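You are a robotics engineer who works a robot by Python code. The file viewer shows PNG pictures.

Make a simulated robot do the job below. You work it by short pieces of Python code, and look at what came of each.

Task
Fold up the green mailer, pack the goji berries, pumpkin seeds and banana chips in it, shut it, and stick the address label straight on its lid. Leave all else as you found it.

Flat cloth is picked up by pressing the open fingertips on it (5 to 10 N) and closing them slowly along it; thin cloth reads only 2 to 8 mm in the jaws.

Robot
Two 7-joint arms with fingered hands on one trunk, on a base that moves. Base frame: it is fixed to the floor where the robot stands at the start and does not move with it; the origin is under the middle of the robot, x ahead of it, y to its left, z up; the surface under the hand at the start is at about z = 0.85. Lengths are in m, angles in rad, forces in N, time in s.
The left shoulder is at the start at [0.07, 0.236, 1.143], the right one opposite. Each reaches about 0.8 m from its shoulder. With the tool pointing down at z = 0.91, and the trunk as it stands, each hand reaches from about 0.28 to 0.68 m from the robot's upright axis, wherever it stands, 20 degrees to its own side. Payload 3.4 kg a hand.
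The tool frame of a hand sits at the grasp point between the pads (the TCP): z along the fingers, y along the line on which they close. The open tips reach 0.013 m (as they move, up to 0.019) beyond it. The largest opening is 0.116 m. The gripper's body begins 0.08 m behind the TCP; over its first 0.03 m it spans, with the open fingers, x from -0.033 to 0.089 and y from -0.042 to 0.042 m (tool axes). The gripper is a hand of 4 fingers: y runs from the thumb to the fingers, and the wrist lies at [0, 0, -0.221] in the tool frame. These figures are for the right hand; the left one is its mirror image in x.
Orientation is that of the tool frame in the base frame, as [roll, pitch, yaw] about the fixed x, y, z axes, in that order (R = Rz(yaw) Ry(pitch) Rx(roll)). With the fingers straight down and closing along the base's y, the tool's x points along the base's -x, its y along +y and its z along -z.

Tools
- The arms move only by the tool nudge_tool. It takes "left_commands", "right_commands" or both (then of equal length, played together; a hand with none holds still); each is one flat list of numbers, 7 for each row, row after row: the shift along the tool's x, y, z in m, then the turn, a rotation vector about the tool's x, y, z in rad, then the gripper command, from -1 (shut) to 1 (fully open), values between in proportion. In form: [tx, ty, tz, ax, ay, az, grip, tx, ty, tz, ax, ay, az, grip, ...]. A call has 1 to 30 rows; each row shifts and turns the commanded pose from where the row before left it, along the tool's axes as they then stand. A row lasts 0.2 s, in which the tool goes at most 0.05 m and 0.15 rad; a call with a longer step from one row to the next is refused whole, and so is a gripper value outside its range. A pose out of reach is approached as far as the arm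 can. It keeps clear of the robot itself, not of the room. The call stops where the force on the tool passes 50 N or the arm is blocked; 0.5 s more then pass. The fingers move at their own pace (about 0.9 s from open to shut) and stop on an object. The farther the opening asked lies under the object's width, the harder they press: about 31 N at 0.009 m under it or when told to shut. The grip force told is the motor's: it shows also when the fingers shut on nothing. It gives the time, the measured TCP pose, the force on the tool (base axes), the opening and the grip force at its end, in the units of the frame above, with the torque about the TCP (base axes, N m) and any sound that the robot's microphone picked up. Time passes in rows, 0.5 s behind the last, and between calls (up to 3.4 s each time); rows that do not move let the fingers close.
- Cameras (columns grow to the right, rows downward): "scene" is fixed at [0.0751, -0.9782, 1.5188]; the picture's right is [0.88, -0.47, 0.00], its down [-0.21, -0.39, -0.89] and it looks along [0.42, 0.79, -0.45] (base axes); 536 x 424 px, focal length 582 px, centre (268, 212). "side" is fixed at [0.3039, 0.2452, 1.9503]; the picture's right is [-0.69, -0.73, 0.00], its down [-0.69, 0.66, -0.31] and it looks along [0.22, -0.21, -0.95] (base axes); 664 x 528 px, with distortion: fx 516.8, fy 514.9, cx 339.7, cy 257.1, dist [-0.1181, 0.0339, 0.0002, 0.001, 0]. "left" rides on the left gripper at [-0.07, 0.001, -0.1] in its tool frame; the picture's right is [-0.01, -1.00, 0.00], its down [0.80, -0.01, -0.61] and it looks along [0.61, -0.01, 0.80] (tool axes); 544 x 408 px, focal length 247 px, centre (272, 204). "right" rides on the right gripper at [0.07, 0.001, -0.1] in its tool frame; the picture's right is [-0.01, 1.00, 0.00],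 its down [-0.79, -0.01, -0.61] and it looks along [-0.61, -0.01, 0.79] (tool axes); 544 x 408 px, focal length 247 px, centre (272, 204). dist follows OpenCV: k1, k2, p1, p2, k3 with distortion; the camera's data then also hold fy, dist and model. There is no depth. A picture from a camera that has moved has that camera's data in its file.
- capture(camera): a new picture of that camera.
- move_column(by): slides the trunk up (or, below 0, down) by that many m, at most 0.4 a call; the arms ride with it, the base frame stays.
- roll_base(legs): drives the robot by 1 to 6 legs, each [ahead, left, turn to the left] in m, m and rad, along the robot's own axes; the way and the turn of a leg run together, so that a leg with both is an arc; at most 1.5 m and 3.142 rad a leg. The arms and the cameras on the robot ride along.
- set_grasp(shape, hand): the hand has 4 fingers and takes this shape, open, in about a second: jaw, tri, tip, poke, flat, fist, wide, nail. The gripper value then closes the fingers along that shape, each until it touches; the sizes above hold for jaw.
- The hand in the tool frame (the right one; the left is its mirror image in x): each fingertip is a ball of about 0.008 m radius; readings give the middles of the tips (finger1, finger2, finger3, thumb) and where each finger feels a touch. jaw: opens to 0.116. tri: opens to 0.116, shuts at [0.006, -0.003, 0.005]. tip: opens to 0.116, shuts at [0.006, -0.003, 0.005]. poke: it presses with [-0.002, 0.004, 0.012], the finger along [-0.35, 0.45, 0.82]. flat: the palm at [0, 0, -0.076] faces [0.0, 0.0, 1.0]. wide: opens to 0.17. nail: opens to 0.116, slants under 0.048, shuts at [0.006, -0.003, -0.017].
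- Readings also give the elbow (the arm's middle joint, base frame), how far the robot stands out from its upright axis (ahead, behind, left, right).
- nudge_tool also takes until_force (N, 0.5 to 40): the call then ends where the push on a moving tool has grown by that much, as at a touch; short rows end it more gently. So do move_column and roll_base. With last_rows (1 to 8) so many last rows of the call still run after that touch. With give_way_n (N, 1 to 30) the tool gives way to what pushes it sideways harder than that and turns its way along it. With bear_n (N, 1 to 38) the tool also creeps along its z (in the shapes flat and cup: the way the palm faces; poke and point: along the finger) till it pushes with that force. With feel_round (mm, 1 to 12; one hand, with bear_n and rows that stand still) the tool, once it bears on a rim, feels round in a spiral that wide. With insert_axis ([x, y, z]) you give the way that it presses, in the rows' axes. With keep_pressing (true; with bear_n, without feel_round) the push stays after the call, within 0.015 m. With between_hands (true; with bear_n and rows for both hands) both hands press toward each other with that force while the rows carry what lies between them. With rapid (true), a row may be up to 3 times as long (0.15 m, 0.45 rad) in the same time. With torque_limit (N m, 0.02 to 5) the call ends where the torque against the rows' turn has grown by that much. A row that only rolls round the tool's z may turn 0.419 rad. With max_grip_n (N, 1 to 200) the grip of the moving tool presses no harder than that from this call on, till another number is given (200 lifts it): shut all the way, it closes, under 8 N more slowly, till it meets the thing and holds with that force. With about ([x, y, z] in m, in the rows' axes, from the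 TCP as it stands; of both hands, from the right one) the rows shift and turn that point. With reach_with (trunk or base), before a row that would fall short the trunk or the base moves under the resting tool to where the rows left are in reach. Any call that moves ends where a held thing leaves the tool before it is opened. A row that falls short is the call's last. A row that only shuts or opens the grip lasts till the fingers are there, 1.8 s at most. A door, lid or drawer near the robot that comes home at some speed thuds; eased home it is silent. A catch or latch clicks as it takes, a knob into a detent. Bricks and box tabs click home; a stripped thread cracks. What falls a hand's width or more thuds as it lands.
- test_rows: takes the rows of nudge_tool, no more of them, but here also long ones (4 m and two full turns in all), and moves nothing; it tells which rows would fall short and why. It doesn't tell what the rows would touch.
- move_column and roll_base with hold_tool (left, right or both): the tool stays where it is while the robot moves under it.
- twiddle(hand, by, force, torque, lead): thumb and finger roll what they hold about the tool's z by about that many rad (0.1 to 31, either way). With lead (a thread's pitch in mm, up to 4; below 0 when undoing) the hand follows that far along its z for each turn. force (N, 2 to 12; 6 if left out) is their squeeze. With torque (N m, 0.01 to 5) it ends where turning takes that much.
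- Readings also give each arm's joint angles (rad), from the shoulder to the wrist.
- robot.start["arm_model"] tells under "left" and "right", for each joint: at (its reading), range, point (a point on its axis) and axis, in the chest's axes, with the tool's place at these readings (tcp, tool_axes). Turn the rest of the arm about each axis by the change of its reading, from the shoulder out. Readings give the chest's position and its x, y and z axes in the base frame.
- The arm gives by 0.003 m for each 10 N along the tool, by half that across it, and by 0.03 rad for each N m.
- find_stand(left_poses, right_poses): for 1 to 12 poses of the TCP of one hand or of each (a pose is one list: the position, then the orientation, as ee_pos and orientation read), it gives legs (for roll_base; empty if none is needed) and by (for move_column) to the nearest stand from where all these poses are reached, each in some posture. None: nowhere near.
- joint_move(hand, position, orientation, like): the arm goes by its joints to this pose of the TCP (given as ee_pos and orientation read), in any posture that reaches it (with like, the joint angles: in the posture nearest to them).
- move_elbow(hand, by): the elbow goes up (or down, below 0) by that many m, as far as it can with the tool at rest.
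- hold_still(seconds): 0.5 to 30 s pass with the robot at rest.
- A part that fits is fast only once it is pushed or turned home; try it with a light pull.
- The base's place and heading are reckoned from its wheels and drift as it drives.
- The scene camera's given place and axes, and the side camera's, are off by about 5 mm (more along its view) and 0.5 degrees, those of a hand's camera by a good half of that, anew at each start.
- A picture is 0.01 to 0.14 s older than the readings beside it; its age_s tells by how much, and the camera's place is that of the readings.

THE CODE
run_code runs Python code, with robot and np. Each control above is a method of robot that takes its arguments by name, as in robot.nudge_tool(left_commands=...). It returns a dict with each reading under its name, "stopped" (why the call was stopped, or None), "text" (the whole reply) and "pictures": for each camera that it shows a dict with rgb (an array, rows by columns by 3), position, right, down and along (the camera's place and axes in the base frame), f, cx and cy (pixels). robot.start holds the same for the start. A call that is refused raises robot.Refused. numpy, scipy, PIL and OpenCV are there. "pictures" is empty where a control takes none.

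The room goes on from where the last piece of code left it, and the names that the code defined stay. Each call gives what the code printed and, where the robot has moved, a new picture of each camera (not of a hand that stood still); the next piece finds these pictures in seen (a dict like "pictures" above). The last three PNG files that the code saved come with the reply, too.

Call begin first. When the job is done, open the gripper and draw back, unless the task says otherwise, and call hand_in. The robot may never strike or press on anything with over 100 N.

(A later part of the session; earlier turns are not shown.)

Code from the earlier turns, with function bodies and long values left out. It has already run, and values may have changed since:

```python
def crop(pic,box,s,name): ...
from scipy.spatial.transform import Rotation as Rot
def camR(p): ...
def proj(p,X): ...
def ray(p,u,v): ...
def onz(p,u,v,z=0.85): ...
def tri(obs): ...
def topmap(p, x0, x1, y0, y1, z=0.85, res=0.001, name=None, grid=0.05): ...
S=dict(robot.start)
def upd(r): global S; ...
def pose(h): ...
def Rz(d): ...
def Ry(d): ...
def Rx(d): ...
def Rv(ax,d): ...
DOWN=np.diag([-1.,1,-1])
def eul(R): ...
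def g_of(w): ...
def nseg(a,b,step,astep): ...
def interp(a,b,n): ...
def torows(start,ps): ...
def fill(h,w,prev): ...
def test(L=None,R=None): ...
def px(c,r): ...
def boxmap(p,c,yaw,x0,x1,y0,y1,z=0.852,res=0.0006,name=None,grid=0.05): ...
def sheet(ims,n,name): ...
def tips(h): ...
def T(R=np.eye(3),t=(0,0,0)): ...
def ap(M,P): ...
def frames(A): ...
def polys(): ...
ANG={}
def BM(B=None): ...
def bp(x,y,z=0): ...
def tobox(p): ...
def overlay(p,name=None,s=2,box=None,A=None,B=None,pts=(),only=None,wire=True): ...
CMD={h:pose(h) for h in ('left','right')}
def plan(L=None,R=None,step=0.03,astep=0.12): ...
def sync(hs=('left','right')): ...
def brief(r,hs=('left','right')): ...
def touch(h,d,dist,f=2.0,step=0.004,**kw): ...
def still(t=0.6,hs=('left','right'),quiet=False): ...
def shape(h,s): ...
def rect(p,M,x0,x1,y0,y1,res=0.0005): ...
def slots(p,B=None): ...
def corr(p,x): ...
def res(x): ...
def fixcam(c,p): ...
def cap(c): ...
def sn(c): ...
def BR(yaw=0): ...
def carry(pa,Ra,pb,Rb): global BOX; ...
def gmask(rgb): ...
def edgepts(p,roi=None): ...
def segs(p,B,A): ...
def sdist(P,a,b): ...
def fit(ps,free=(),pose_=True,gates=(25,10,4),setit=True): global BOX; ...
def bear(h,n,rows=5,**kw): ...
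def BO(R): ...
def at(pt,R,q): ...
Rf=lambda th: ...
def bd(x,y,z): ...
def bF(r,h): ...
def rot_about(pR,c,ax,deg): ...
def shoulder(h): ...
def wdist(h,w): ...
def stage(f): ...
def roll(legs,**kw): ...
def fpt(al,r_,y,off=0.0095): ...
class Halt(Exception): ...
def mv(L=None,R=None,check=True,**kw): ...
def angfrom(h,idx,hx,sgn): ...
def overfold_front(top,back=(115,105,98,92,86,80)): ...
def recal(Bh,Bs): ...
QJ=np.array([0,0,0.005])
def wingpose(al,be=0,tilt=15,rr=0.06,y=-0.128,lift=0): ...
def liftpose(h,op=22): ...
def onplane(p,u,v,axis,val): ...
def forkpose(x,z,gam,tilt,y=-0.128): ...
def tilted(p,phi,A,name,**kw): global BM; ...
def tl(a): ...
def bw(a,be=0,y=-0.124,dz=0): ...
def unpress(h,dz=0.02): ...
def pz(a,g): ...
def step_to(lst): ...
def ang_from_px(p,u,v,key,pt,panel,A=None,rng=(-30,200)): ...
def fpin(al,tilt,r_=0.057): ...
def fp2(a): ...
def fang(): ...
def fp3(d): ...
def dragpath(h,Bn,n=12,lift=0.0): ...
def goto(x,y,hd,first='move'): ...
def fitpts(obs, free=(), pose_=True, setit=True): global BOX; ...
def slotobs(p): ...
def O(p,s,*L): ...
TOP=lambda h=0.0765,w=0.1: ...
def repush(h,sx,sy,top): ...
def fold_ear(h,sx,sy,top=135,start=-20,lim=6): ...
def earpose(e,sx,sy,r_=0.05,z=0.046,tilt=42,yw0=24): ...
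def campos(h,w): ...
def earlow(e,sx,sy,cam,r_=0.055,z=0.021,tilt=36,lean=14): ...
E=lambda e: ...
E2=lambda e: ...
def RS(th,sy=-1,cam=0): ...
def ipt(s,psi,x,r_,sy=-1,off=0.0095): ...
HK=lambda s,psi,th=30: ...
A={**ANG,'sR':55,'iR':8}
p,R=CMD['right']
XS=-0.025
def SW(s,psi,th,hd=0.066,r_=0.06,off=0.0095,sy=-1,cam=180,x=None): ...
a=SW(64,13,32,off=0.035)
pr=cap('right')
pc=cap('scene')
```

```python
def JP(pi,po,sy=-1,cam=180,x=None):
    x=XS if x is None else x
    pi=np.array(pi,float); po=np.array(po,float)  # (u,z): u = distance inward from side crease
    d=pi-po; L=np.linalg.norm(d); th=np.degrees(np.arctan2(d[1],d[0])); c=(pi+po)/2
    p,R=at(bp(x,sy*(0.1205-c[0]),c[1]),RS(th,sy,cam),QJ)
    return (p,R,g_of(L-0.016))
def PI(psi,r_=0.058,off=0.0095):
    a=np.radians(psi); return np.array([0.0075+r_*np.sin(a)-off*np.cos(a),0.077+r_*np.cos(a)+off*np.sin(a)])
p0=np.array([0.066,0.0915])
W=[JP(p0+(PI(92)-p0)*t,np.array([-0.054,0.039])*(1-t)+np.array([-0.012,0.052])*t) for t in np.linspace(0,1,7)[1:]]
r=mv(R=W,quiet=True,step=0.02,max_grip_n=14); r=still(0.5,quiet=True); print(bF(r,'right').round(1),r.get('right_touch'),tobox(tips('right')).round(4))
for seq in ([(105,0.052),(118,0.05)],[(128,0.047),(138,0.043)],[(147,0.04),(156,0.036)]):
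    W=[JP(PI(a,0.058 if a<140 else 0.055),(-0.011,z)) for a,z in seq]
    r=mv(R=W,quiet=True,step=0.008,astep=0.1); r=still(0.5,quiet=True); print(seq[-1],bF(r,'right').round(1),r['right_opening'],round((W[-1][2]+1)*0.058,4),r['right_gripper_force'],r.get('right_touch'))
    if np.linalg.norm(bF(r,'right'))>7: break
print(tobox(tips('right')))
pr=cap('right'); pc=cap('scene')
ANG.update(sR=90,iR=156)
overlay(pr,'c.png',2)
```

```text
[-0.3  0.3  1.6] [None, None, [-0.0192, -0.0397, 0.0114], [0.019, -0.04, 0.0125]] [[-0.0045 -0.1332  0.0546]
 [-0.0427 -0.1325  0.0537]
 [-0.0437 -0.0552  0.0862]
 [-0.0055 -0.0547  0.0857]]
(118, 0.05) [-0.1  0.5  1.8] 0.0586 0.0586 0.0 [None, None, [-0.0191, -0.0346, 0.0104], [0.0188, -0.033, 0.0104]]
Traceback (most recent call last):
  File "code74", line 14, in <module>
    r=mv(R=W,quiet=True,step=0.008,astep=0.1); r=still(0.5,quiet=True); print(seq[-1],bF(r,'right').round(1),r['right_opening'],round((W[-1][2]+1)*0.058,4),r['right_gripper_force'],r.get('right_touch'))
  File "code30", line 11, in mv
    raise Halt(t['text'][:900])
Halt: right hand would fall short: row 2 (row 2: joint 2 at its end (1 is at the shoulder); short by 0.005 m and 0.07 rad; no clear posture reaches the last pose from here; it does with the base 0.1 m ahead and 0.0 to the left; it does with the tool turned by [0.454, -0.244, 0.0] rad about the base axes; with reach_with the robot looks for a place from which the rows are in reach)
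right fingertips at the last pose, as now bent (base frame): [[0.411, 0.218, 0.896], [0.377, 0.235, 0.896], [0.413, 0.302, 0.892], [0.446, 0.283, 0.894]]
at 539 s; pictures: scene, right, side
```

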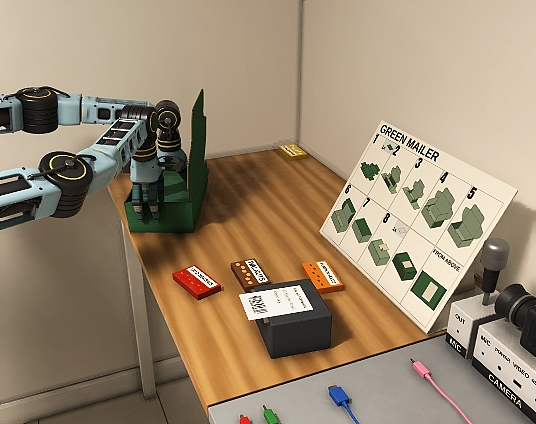

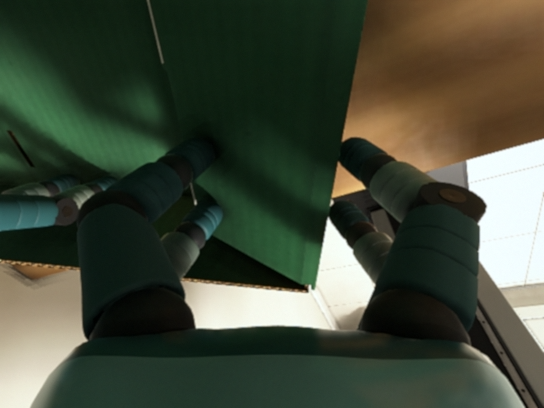

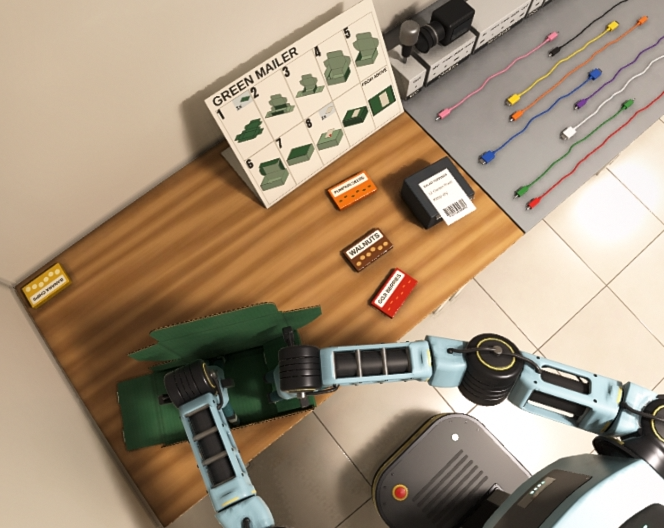

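```python
def JT(a,r_,th=10,uo=-0.011,**k):
    pi=PI(a,r_); return JP(pi,(uo,pi[1]-(pi[0]-uo)*np.tan(np.radians(th))),**k)
for seq in ([(130,0.056),(140,0.055)],[(149,0.054),(157,0.052)]):
    W=[JT(*a) for a in seq]
    r=mv(R=W,quiet=True,step=0.008,astep=0.1); r=still(0.5,quiet=True); print(seq[-1],bF(r,'right').round(1),r['right_opening'],round((W[-1][2]+1)*0.058,4),r['right_gripper_force'],r.get('right_touch'))
    if np.linalg.norm(bF(r,'right'))>7: break
print(tobox(tips('right')))
pr=cap('right'); pc=cap('scene')
ANG.update(sR=90,iR=157)
overlay(pr,'c.png',2)
```

```text
(140, 0.055) [0.  0.6 1.6] 0.0474 0.0461 3.1 [None, None, [-0.0188, -0.0259, 0.0079], [0.019, -0.026, 0.0068]]
(157, 0.052) [-0.2 -1.3  1.1] 0.0305 0.0323 1.3 [[0.0183, 0.0143, 0.0049], [-0.0195, 0.0127, 0.0058], [-0.019, -0.015, 0.0052], [0.0186, -0.0136, 0.0045]]
[[-0.004  -0.1294  0.0266]
 [-0.0422 -0.1278  0.0269]
 [-0.0419 -0.0874  0.0342]
 [-0.004  -0.0869  0.0339]]
at 543 s; pictures: scene, right, side, c.png
```

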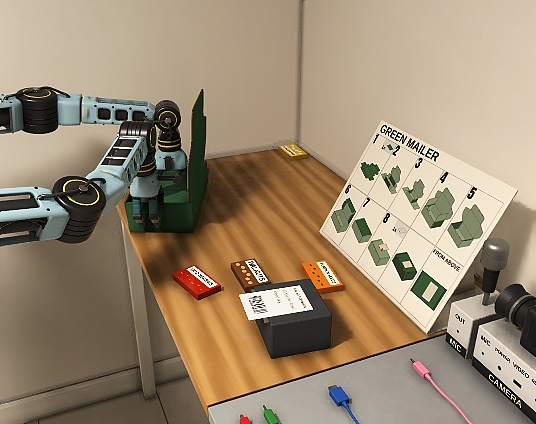

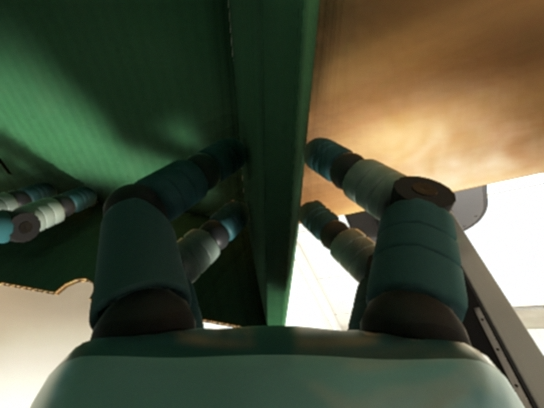

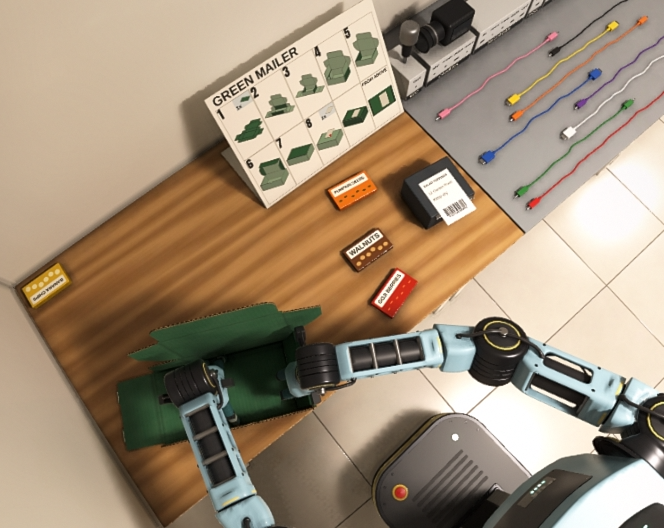

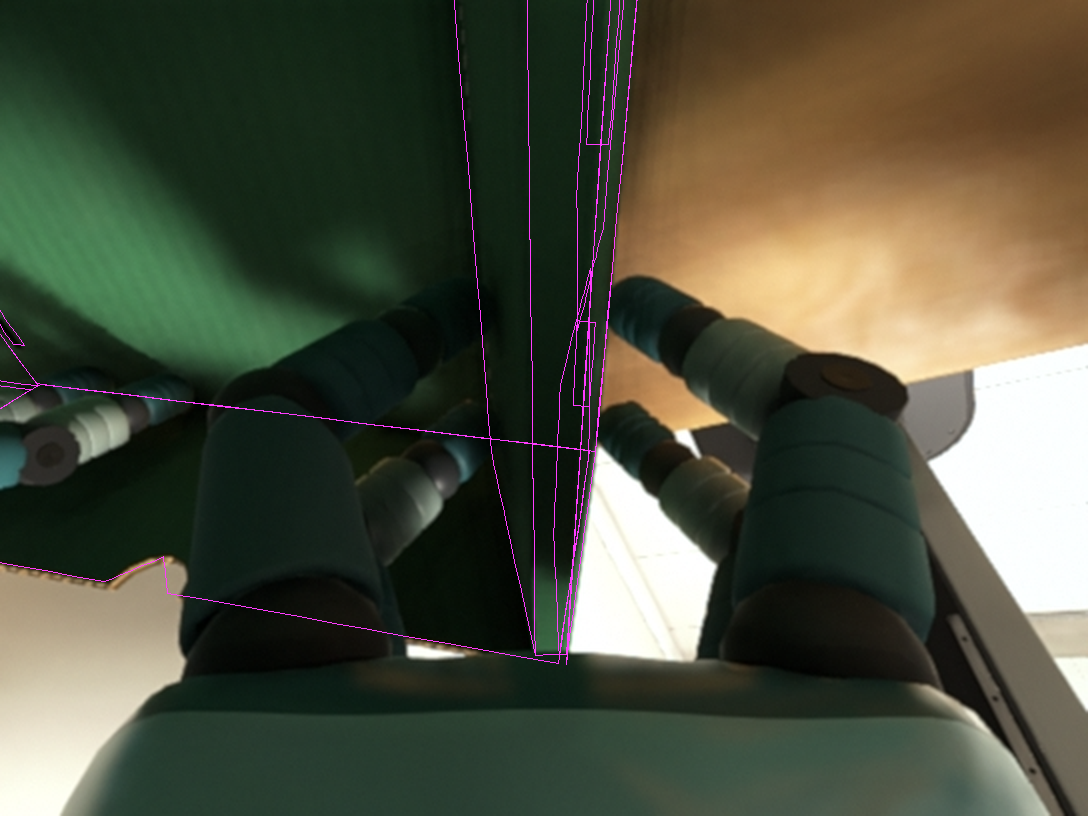

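```python
for a in ((165,0.05),(172,0.05),(179,0.05)):
    W=[JT(*a,uo=-0.009)]
    r=mv(R=W,quiet=True,step=0.008,astep=0.1); t=r['text']; r=still(0.6,quiet=True); print(a,bF(r,'right').round(1),r['right_opening'],round((W[-1][2]+1)*0.058,4),r['right_gripper_force'],r.get('right_touch'))
    print([l for l in (t+'\n'+r['text']).split('\n') if 'sound' in l.lower() or 'click' in l.lower() or 'heard' in l.lower()])
    if np.linalg.norm(bF(r,'right'))>9: break
print(tobox(tips('right')))
pr=cap('right'); pc=cap('scene')
ANG.update(sR=90,iR=180)
overlay(pr,'c.png',2,wire=False)
```

```text
(165, 0.05) [0.6 1.7 0. ] 0.0264 0.0232 10.6 [[0.0186, 0.0107, 0.004], [-0.0191, 0.0115, 0.0038], [-0.0191, -0.013, 0.0043], [0.0199, -0.013, 0.004]]
[]
(172, 0.05) [1.7 6.7 1.2] 0.0266 0.0174 14.1 [[0.019, 0.0097, 0.0038], [-0.0189, 0.0105, 0.0034], [-0.019, -0.0143, 0.0045], [0.019, -0.0131, 0.004]]
[]
(179, 0.05) [ 2.4 10.5  2.9] 0.027 0.0113 13.8 [[0.0197, 0.0096, 0.0037], [-0.0182, 0.0088, 0.0023], [-0.0191, -0.0153, 0.0032], [0.0183, -0.0137, 0.0036]]
[]
[[-0.0038 -0.1279  0.0268]
 [-0.0423 -0.128   0.0259]
 [-0.0427 -0.0939  0.0324]
 [-0.0049 -0.0944  0.0325]]
at 547 s; pictures: scene, right, side, c.png
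```

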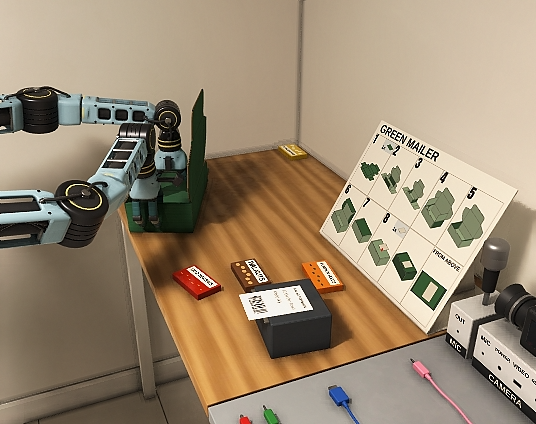

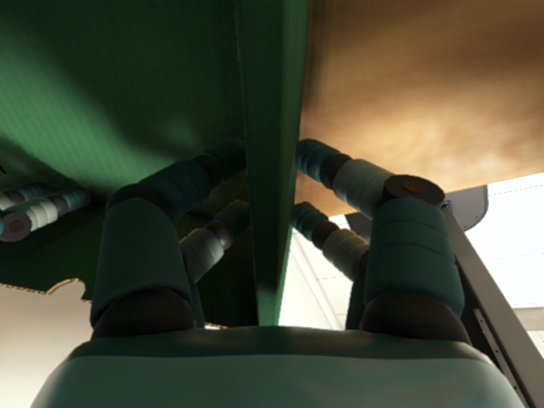

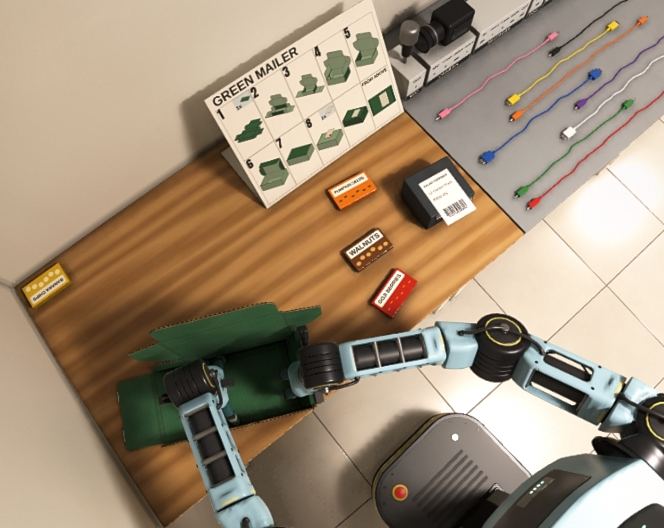

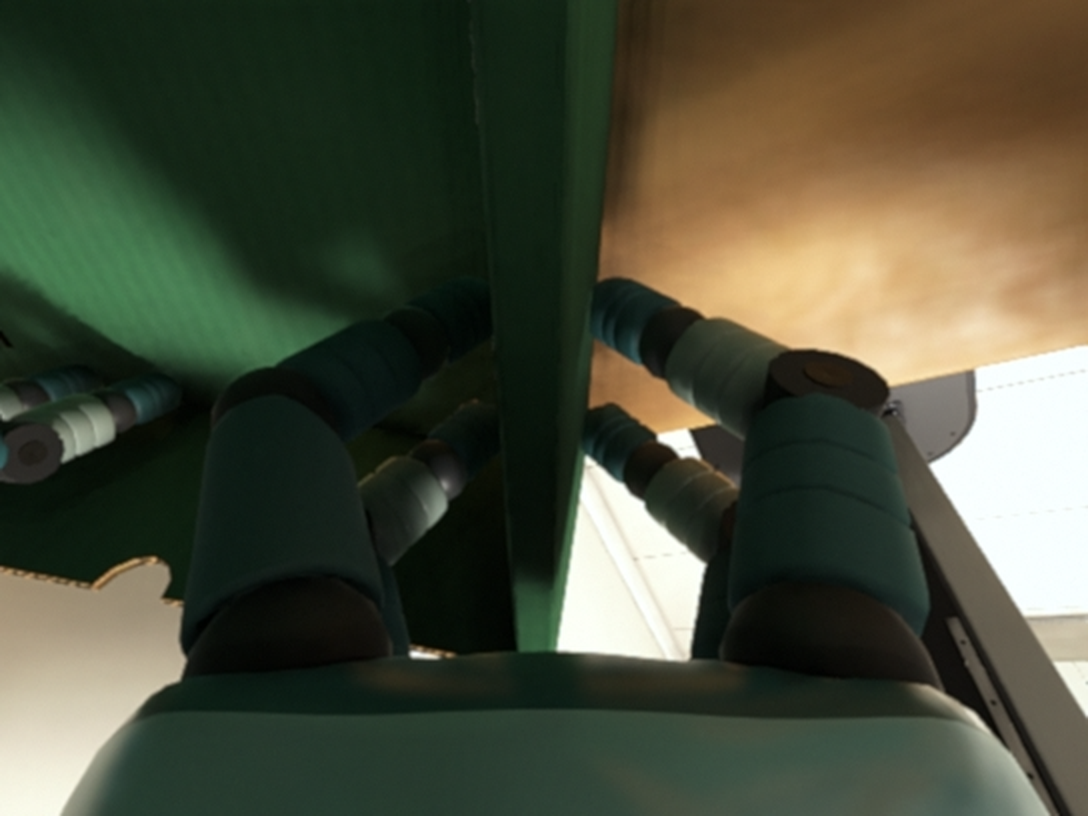

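```python
def snd(*rs):
    return [l for r in rs for l in r['text'].split('\n') if any(w in l.lower() for w in ('sound','click','heard','thud','microph'))]
p,R=CMD['right']
r=mv(R=[(p+bd(0,0.004,0),R,-1)],quiet=True,max_grip_n=14); r2=still(0.6,quiet=True); print(bF(r2,'right').round(1),r2['right_opening'],r2['right_gripper_force'],snd(r,r2))
for gn in (20,26,32):
    r=upd(robot.nudge_tool(right_commands=[0,0,0,0,0,0,-1]*3,max_grip_n=gn)); r2=still(0.6,quiet=True); print(gn,bF(r2,'right').round(1),r2['right_opening'],r2['right_gripper_force'],snd(r,r2))
    if r2['right_opening']<0.016: break
print(tobox(tips('right')), S['left_mean force'])
pr=cap('right')
overlay(pr,'c.png',2,wire=False)
```

```text
[1.5 3.9 3.5] 0.027 14.0 []
20 [0.9 1.9 2.2] 0.0243 20.0 []
26 [ 0.4 -4.2  0.1] 0.0186 26.0 []
32 [ 0.4 -4.  -0.3] 0.0186 30.9 []
[[-0.0052 -0.1237  0.0267]
 [-0.0437 -0.1241  0.0264]
 [-0.0445 -0.1059  0.0295]
 [-0.0054 -0.1053  0.0302]] [0.56, 1.72, 21.12]
at 554 s; pictures: scene, right, side, c.png
```

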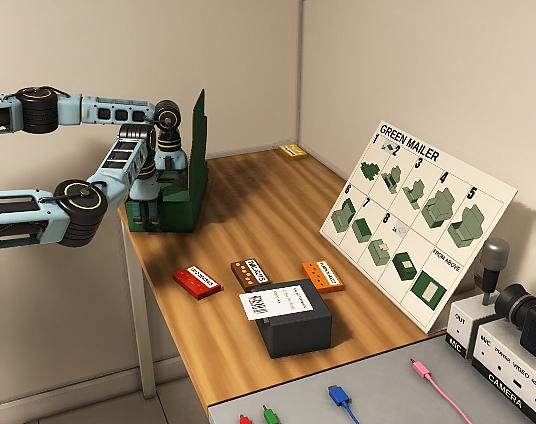

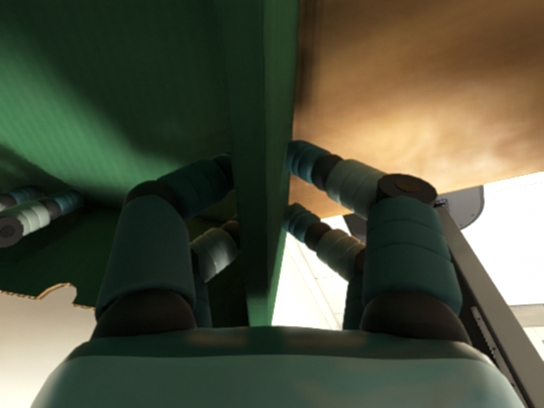

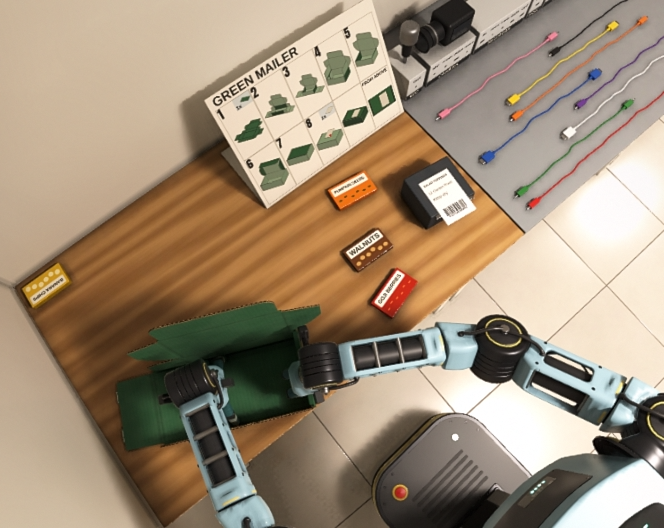

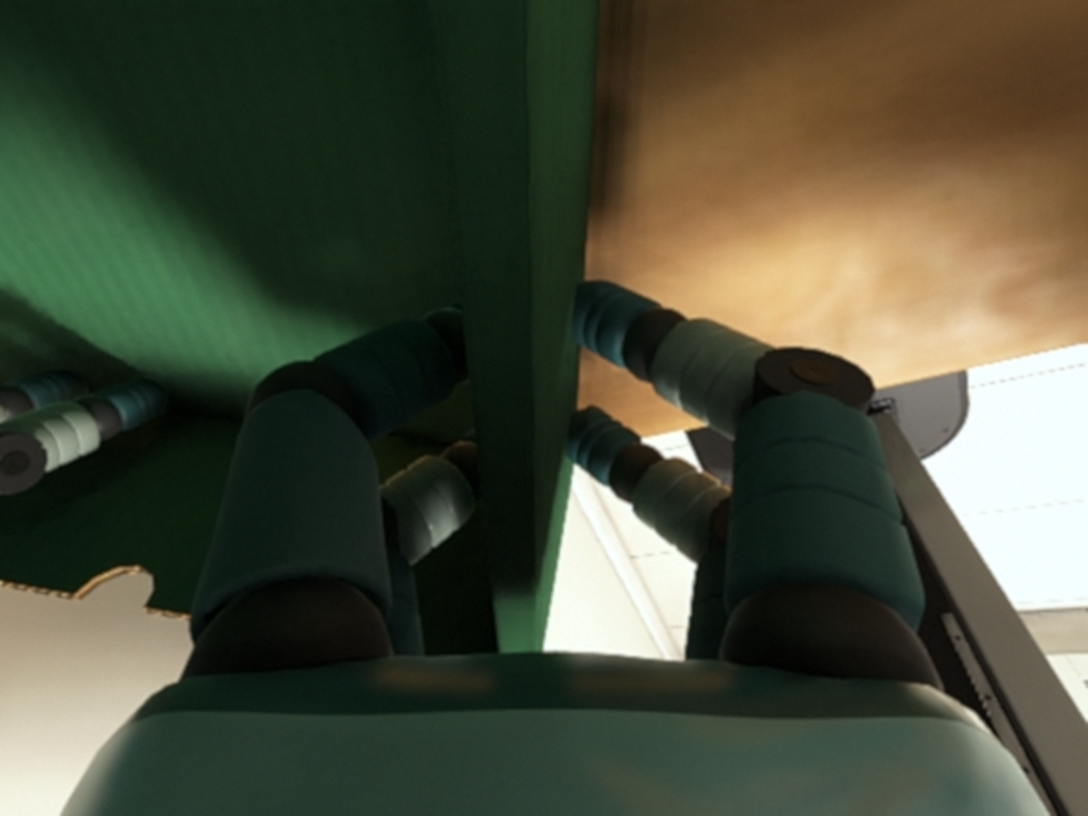

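```python
print([k for k in S.keys()])
p,R=CMD['right']
r=mv(R=[(p+bd(0,-0.001,0),R,g_of(0.014))],quiet=True,max_grip_n=200); r2=still(0.6,quiet=True); print(bF(r2,'right').round(1),r2['right_opening'],r2['right_gripper_force'],snd(r,r2),r2.get('right_touch'))
r=mv(R=[(p+bd(0,0.002,0),R,g_of(0.03))],quiet=True); r2=still(0.6,quiet=True); print(bF(r2,'right').round(1),r2['right_opening'],r2['right_gripper_force'],snd(r,r2),r2.get('right_touch'))
print(tobox(tips('right')), S['left_mean force'])
pr=cap('right')
overlay(pr,'c.png',2,wire=True)
```

```text
['stopped', 'text', 'time', 'left_ee_pos', 'left_orientation', 'left_wrist_force', 'left_torque', 'left_opening', 'left_gripper_force', 'left_shape', 'left_fingertips', 'left_joint angles', 'left_elbow', 'right_ee_pos', 'right_orientation', 'right_wrist_force', 'right_torque', 'right_opening', 'right_gripper_force', 'right_shape', 'right_fingertips', 'right_joint angles', 'right_elbow', 'trunk travel left (down, up)', 'robot x, y, heading', 'stands out', 'chest position', 'chest axes', 'pictures', 'arm_model', "right joints allow a turn about the tool's z of", "left joints allow a turn about the tool's z of", 'left_mean force', 'right_mean force', 'left_touch', 'stopped in row 20 (left hand)', 'left hand out of reach, approached as far as the arm can', 'stopped in row 7 (left hand)', 'stopped in row 10 (right hand)', 'right_touch', 'left_still pressing with', 'stopped in row 9 (right hand)', 'stopped in row 16 (right hand)', 'stopped in row 9 (left hand)', 'stopped in row 6 (right hand)', 'right hand out of reach, approached as far as the arm can', 'stopped in row 13 (right hand)']
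[ 0.2 -2.9  1.2] 0.017 13.0 [] [[0.0189, 0.0058, 0.0034], [-0.0195, 0.0048, 0.0029], [-0.0192, -0.0048, 0.0006], [0.019, -0.0046, 0.0004]]
[-0.1  0.1  0. ] 0.0287 0.1 ['heard: click, click, click, click'] None
[[-0.0052 -0.1342  0.0226]
 [-0.0435 -0.1346  0.0221]
 [-0.0429 -0.0882  0.0298]
 [-0.0052 -0.0886  0.0301]] [0.4, 0.69, 20.98]
at 557 s; pictures: scene, right, side, c.png
```

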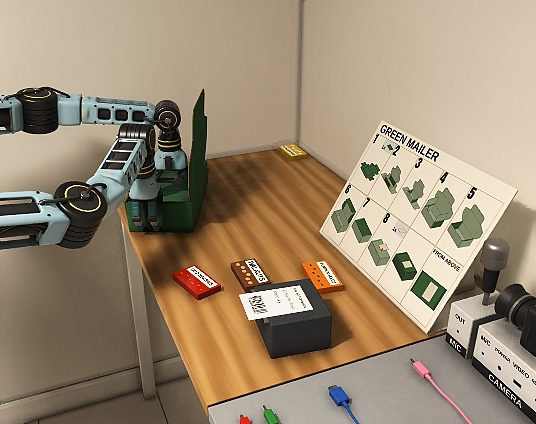

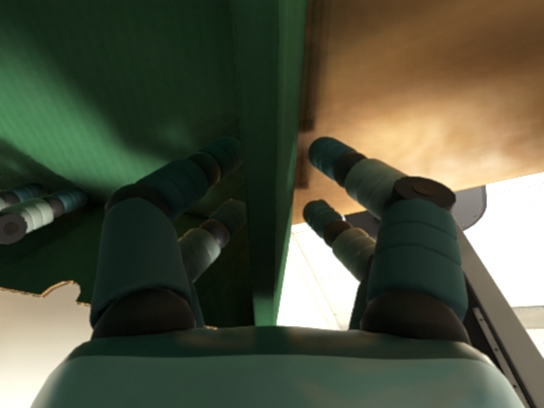

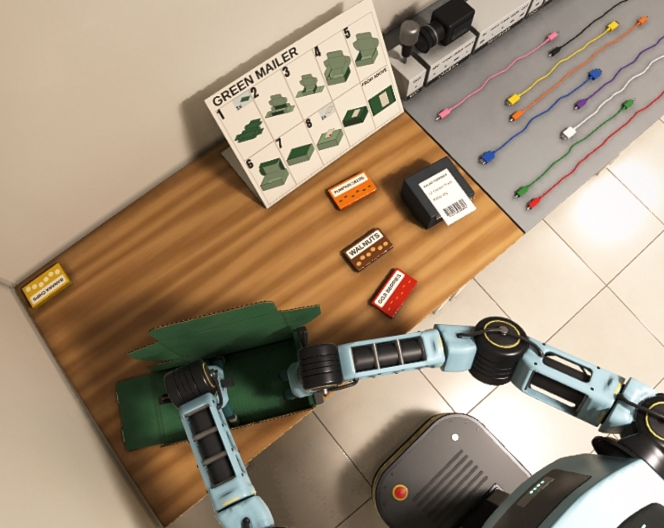

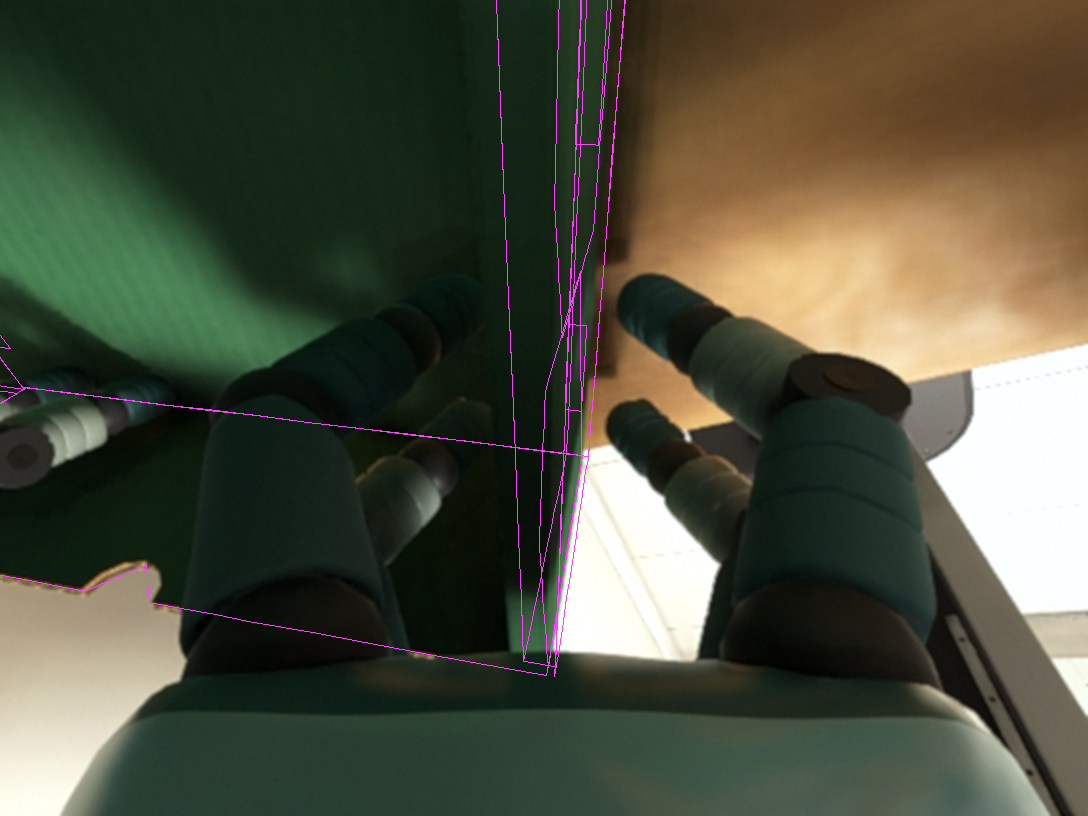

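```python
p,R=CMD['right']
r=mv(R=[(p,R,g_of(0.045))],quiet=True)
r=mv(R=[(p+bd(0,-0.012,0.085),R),(p+bd(-0.01,-0.06,0.13),RS(20,cam=180))],quiet=True); r2=still(0.6); print(snd(r,r2))
pr=cap('right'); ps=cap('side')
overlay(pr,'c.png',2,wire=True); overlay(ps,'a.png',4,box=(100,280,360,470),wire=False)
```

```text
t=560.7
 l p=[0.5126 0.3933 0.8643] box=[0.0012 0.0657 0.0128] o=[-180.     0.2 -118.3] F=[-0.2, 1.0, 20.7] T=[0.05, 0.08, -0.02] open=0.1157 gf=0.2 elbow=[0.21 0.45 1.12]
 r p=[0.3664 0.201  1.0127] box=[-0.0363 -0.1729  0.1612] o=[-160.1   -0.5  -28.4] F=[-0.7, -0.2, 0.6] T=[-0.02, -0.03, 0.0] open=0.0442 gf=0.0 elbow=[ 0.21 -0.11  1.08]
  left_mean force: [-0.39, 1.35, 20.31]
  left_still pressing with: 22
  left_touch: [[-0.0193, 0.0657, 0.0099], [0.019, 0.0666, 0.0102], [0.0192, -0.0662, 0.0116], [-0.0179, -0.0658, 0.0113]]
  right_mean force: [0.25, -0.23, -0.49]
[]
at 561 s; pictures: scene, right, side, c.png, a.png
```

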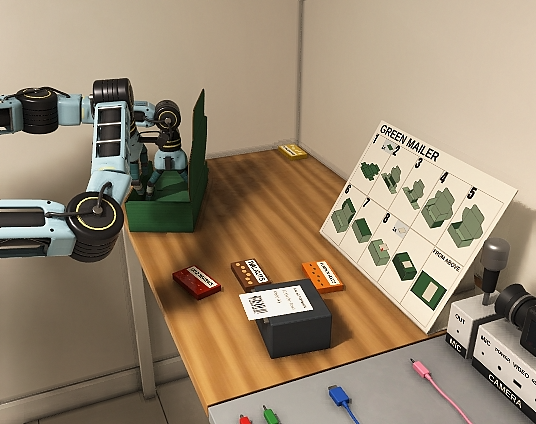

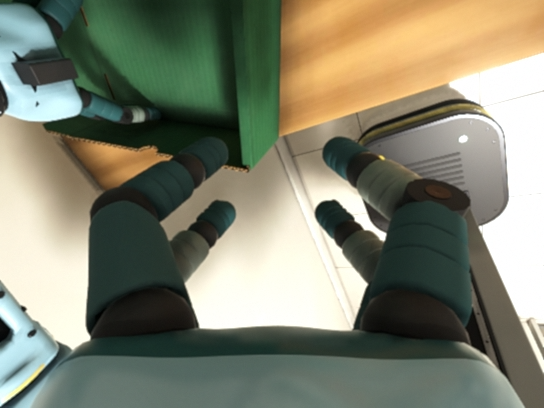

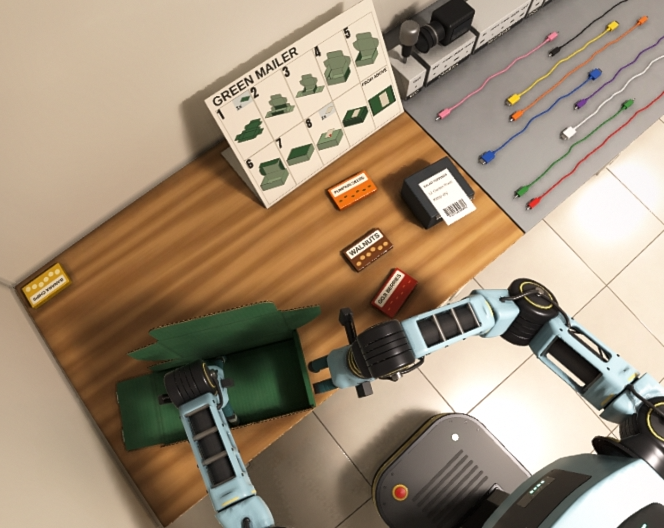

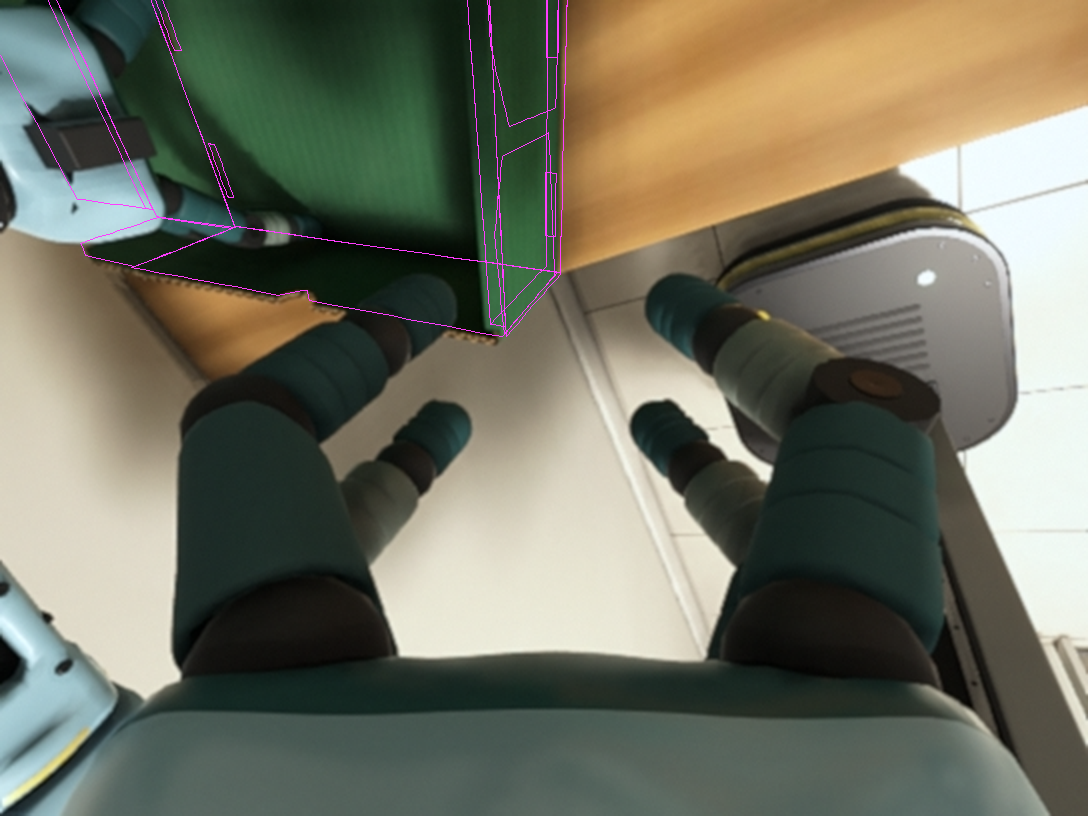

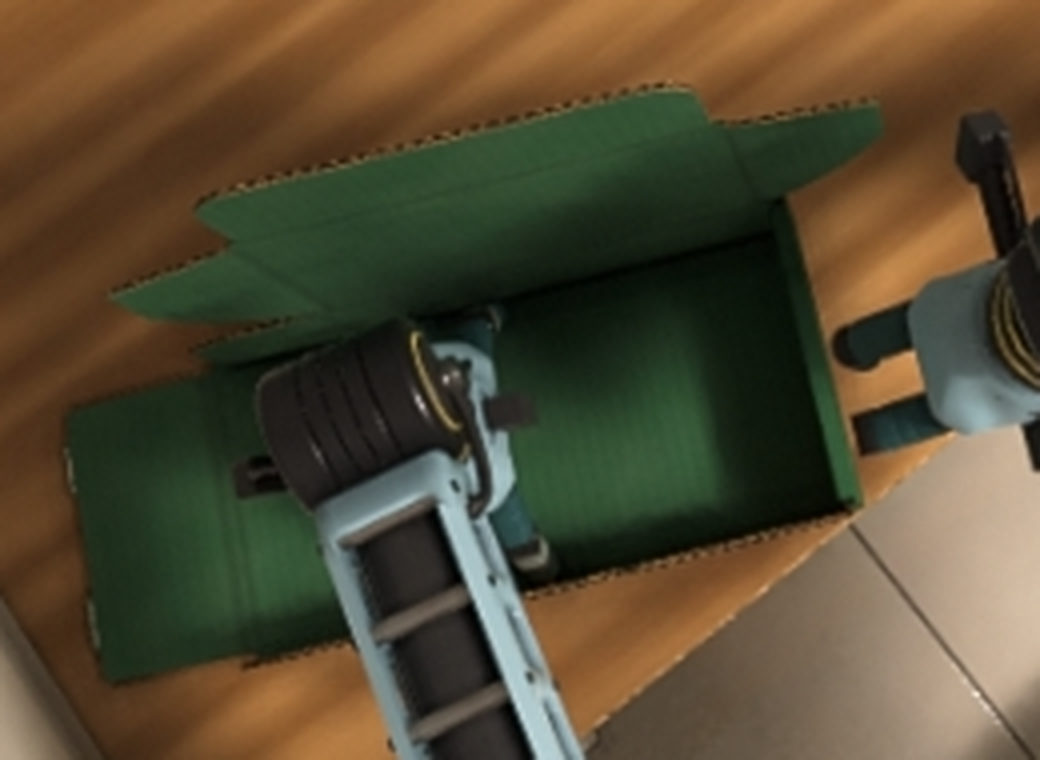

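```python
p,R=CMD['right']
r=mv(R=[(np.array([0.33,-0.02,1.08]),Rz(152)@DOWN@Rx(0))],quiet=True)
unpress('left',0.015)
p,R=CMD['left']; print(tobox(p), np.degrees(Rot.from_matrix(R.T@fpin(90,0)[1]).magnitude()))
R=fpin(90,0)[1]
r=mv(L=[(bp(0,0.06,0.03),R,g_of(0.07)),(bp(-0.01,0.05,0.11),R,g_of(0.06)),(bp(-0.076,0.0,0.115),R,g_of(0.05))],quiet=True); r2=still(0.6)
pl=cap('left'); ps=cap('side')
overlay(pl,'c.png',2,wire=True); overlay(ps,'a.png',4,box=(100,280,360,470),wire=True)
```

```text
[0.0014 0.0656 0.0177] 0.09229070824249631
t=568.1
 l p=[0.4143 0.3709 0.9676] box=[-0.0748 -0.0006  0.1161] o=[ 180.     0.1 -118.3] F=[0.4, -0.4, -0.4] T=[-0.01, 0.02, -0.02] open=0.0504 gf=0.1 elbow=[0.16 0.55 1.17]
 r p=[ 0.3324 -0.0165  1.0797] box=[ 0.0369 -0.3805  0.2282] o=[-180.    -0.2  -28. ] F=[-0.5, -0.2, 0.0] T=[0.03, -0.01, -0.03] open=0.0442 gf=0.0 elbow=[ 0.15 -0.26  1.22]
  left_mean force: [0.02, -0.49, -0.26]
  right_mean force: [-0.12, -0.01, -0.04]
at 568 s; pictures: scene, right, left, side, c.png, a.png
```

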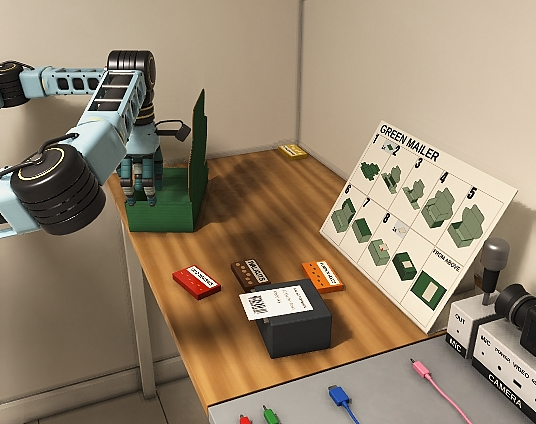

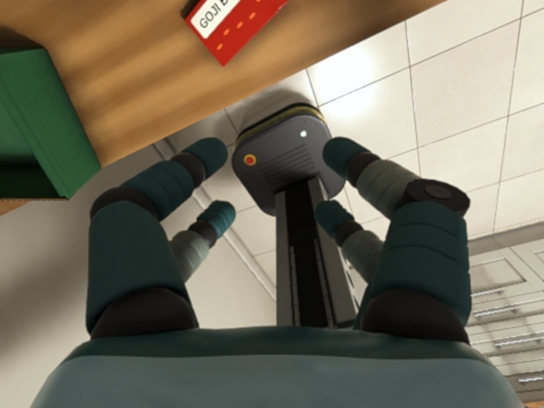

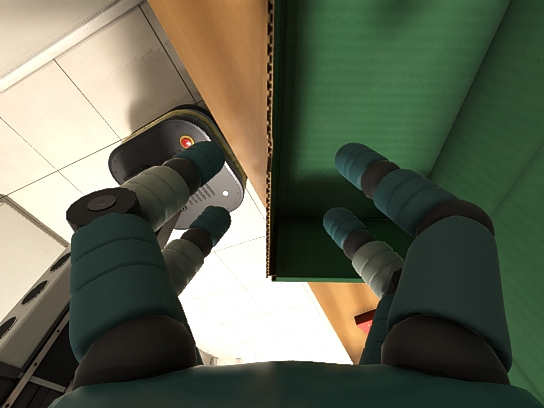

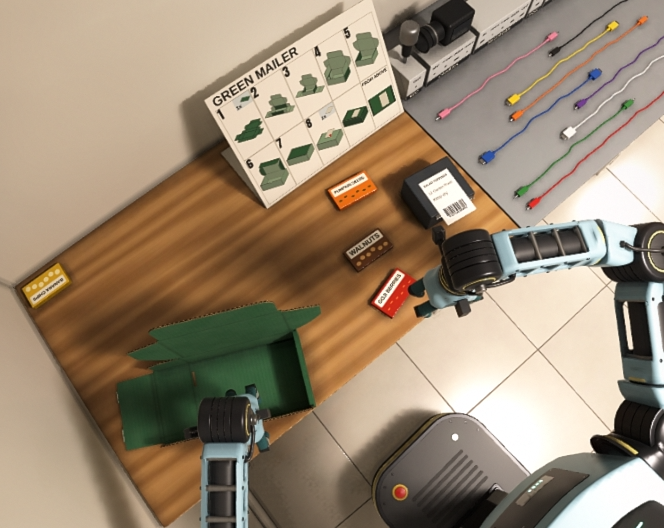

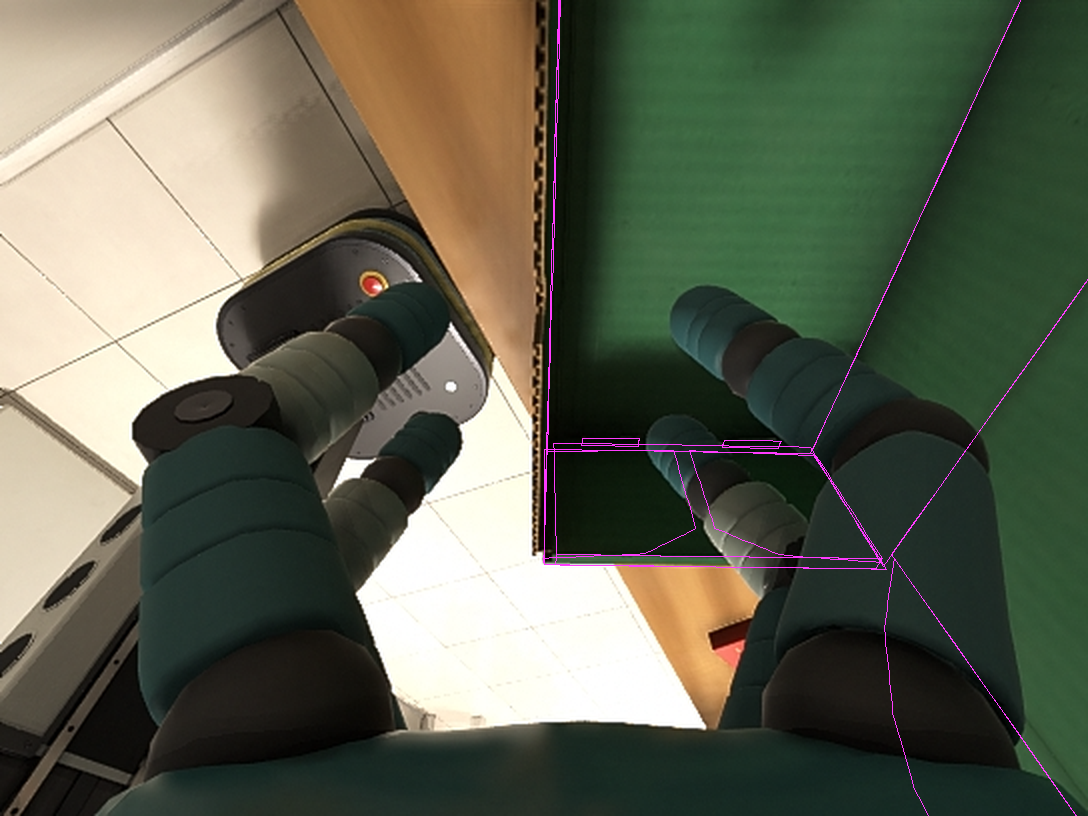

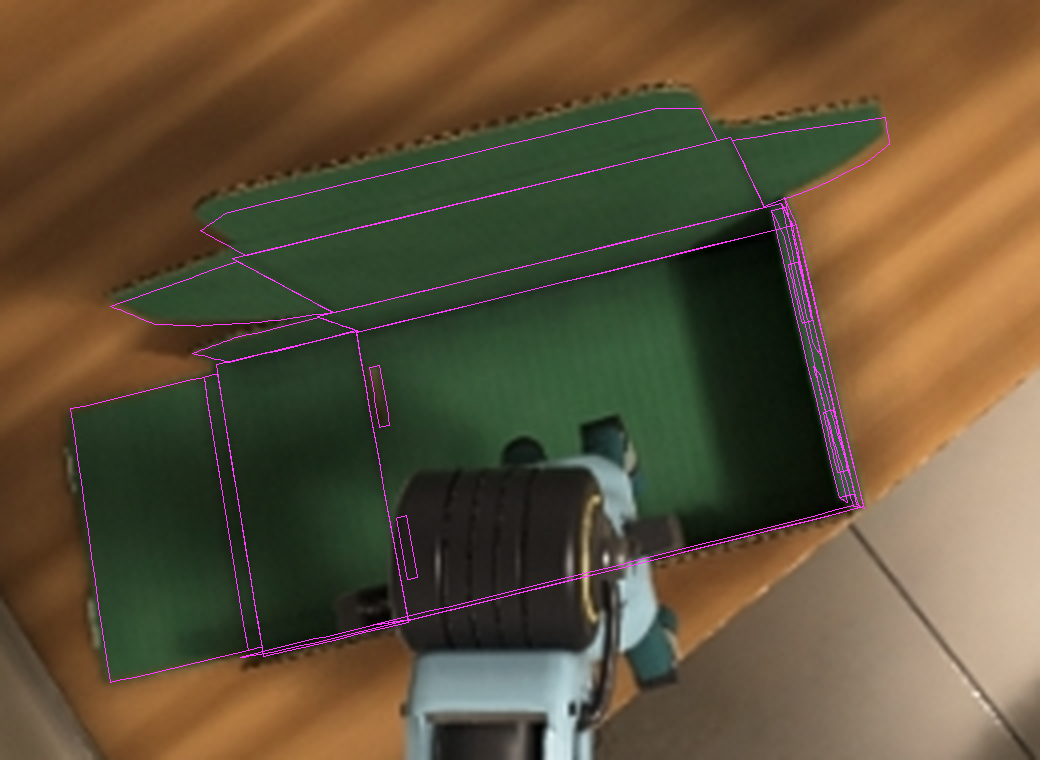

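```python
ANG.update(front=86,back=87,lid=-2,eFR=90,eBR=90)
p,R=fpin(87,0,0.045)
r=mv(L=[(p,R,g_of(0.05))],quiet=True)
r=mv(L=[(p,R,g_of(0.012))],quiet=True,max_grip_n=20)
r=mv(L=[(p,R,-1)],quiet=True); r2=still(0.6)
Bn=[0.485,0.20,25.0]
W=dragpath('left',Bn,12)
r=mv(L=W[:6],quiet=True,step=0.012,astep=0.05); r2=still(0.5); print(snd(r,r2))
r=mv(L=W[6:],quiet=True,step=0.012,astep=0.05); r2=still(0.5); print(snd(r,r2))
BOX=Bn
pl=cap('left'); ps=cap('side')
overlay(pl,'c.png',2,wire=True); overlay(ps,'a.png',4,box=(160,240,440,500),wire=True)
```

```text
t=572.9
 l p=[0.4116 0.3729 0.9028] box=[-0.0781 -0.0001  0.0513] o=[-179.9   -0.1 -118.3] F=[0.0, -0.3, -0.1] T=[0.01, 0.02, -0.03] open=0.0003 gf=19.8 elbow=[0.16 0.55 1.14]
 r p=[ 0.3323 -0.0165  1.0797] box=[ 0.0369 -0.3806  0.2282] o=[-180.    -0.2  -28. ] F=[0.9, -0.9, 0.2] T=[0.01, 0.03, 0.0] open=0.0442 gf=0.0 elbow=[ 0.15 -0.26  1.22]
  left_mean force: [-0.07, -0.23, -0.24]
  left_touch: [[-0.0188, 0.002, 0.004], [0.0191, 0.0022, 0.0045], [0.0193, -0.0013, 0.0042], [-0.0188, -0.001, 0.004]]
  right_mean force: [-0.09, 0.22, 0.25]
t=576.3
 l p=[0.4023 0.2707 0.9024] box=[-0.0378 -0.0945  0.0509] o=[179.9   0.2 -91.8] F=[0.0, 0.9, 0.3] T=[-0.02, -0.01, 0.02] open=0.0003 gf=20.1 elbow=[0.2  0.5  1.14]
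 r p=[ 0.3323 -0.0168  1.0796] box=[ 0.037  -0.3808  0.2281] o=[-179.9   -0.2  -28. ] F=[0.0, -0.4, -0.2] T=[0.01, -0.02, -0.04] open=0.0442 gf=0.0 elbow=[ 0.15 -0.26  1.22]
  left_mean force: [0.34, 0.36, 0.82]
  left_touch: [[-0.0197, 0.0022, 0.0036], [0.0186, 0.0017, 0.004], [0.0189, -0.0016, 0.0046], [-0.0192, -0.0015, 0.0038]]
  right_mean force: [-0.16, 0.16, -0.35]
[]
t=580.3
 l p=[0.4127 0.166  0.9029] box=[ 0.021  -0.1818  0.0514] o=[-180.     0.2  -65.1] F=[0.0, 0.3, -0.4] T=[-0.01, -0.03, 0.0] open=0.0003 gf=20.0 elbow=[0.23 0.41 1.14]
 r p=[ 0.3312 -0.0183  1.0809] box=[ 0.0367 -0.3827  0.2294] o=[-179.9   -0.2  -28. ] F=[-0.4, -0.8, -0.2] T=[0.0, 0.01, -0.02] open=0.0442 gf=0.1 elbow=[ 0.15 -0.26  1.22]
  left_mean force: [-0.83, -0.36, -0.07]
  left_touch: [[-0.0188, 0.0023, 0.0046], [0.0188, 0.0026, 0.0041], [0.0189, -0.0011, 0.005], [-0.0194, -0.0011, 0.004]]
  right_mean force: [-0.01, 0.21, 0.15]
[]
at 580 s; pictures: scene, left, side, c.png, a.png
```

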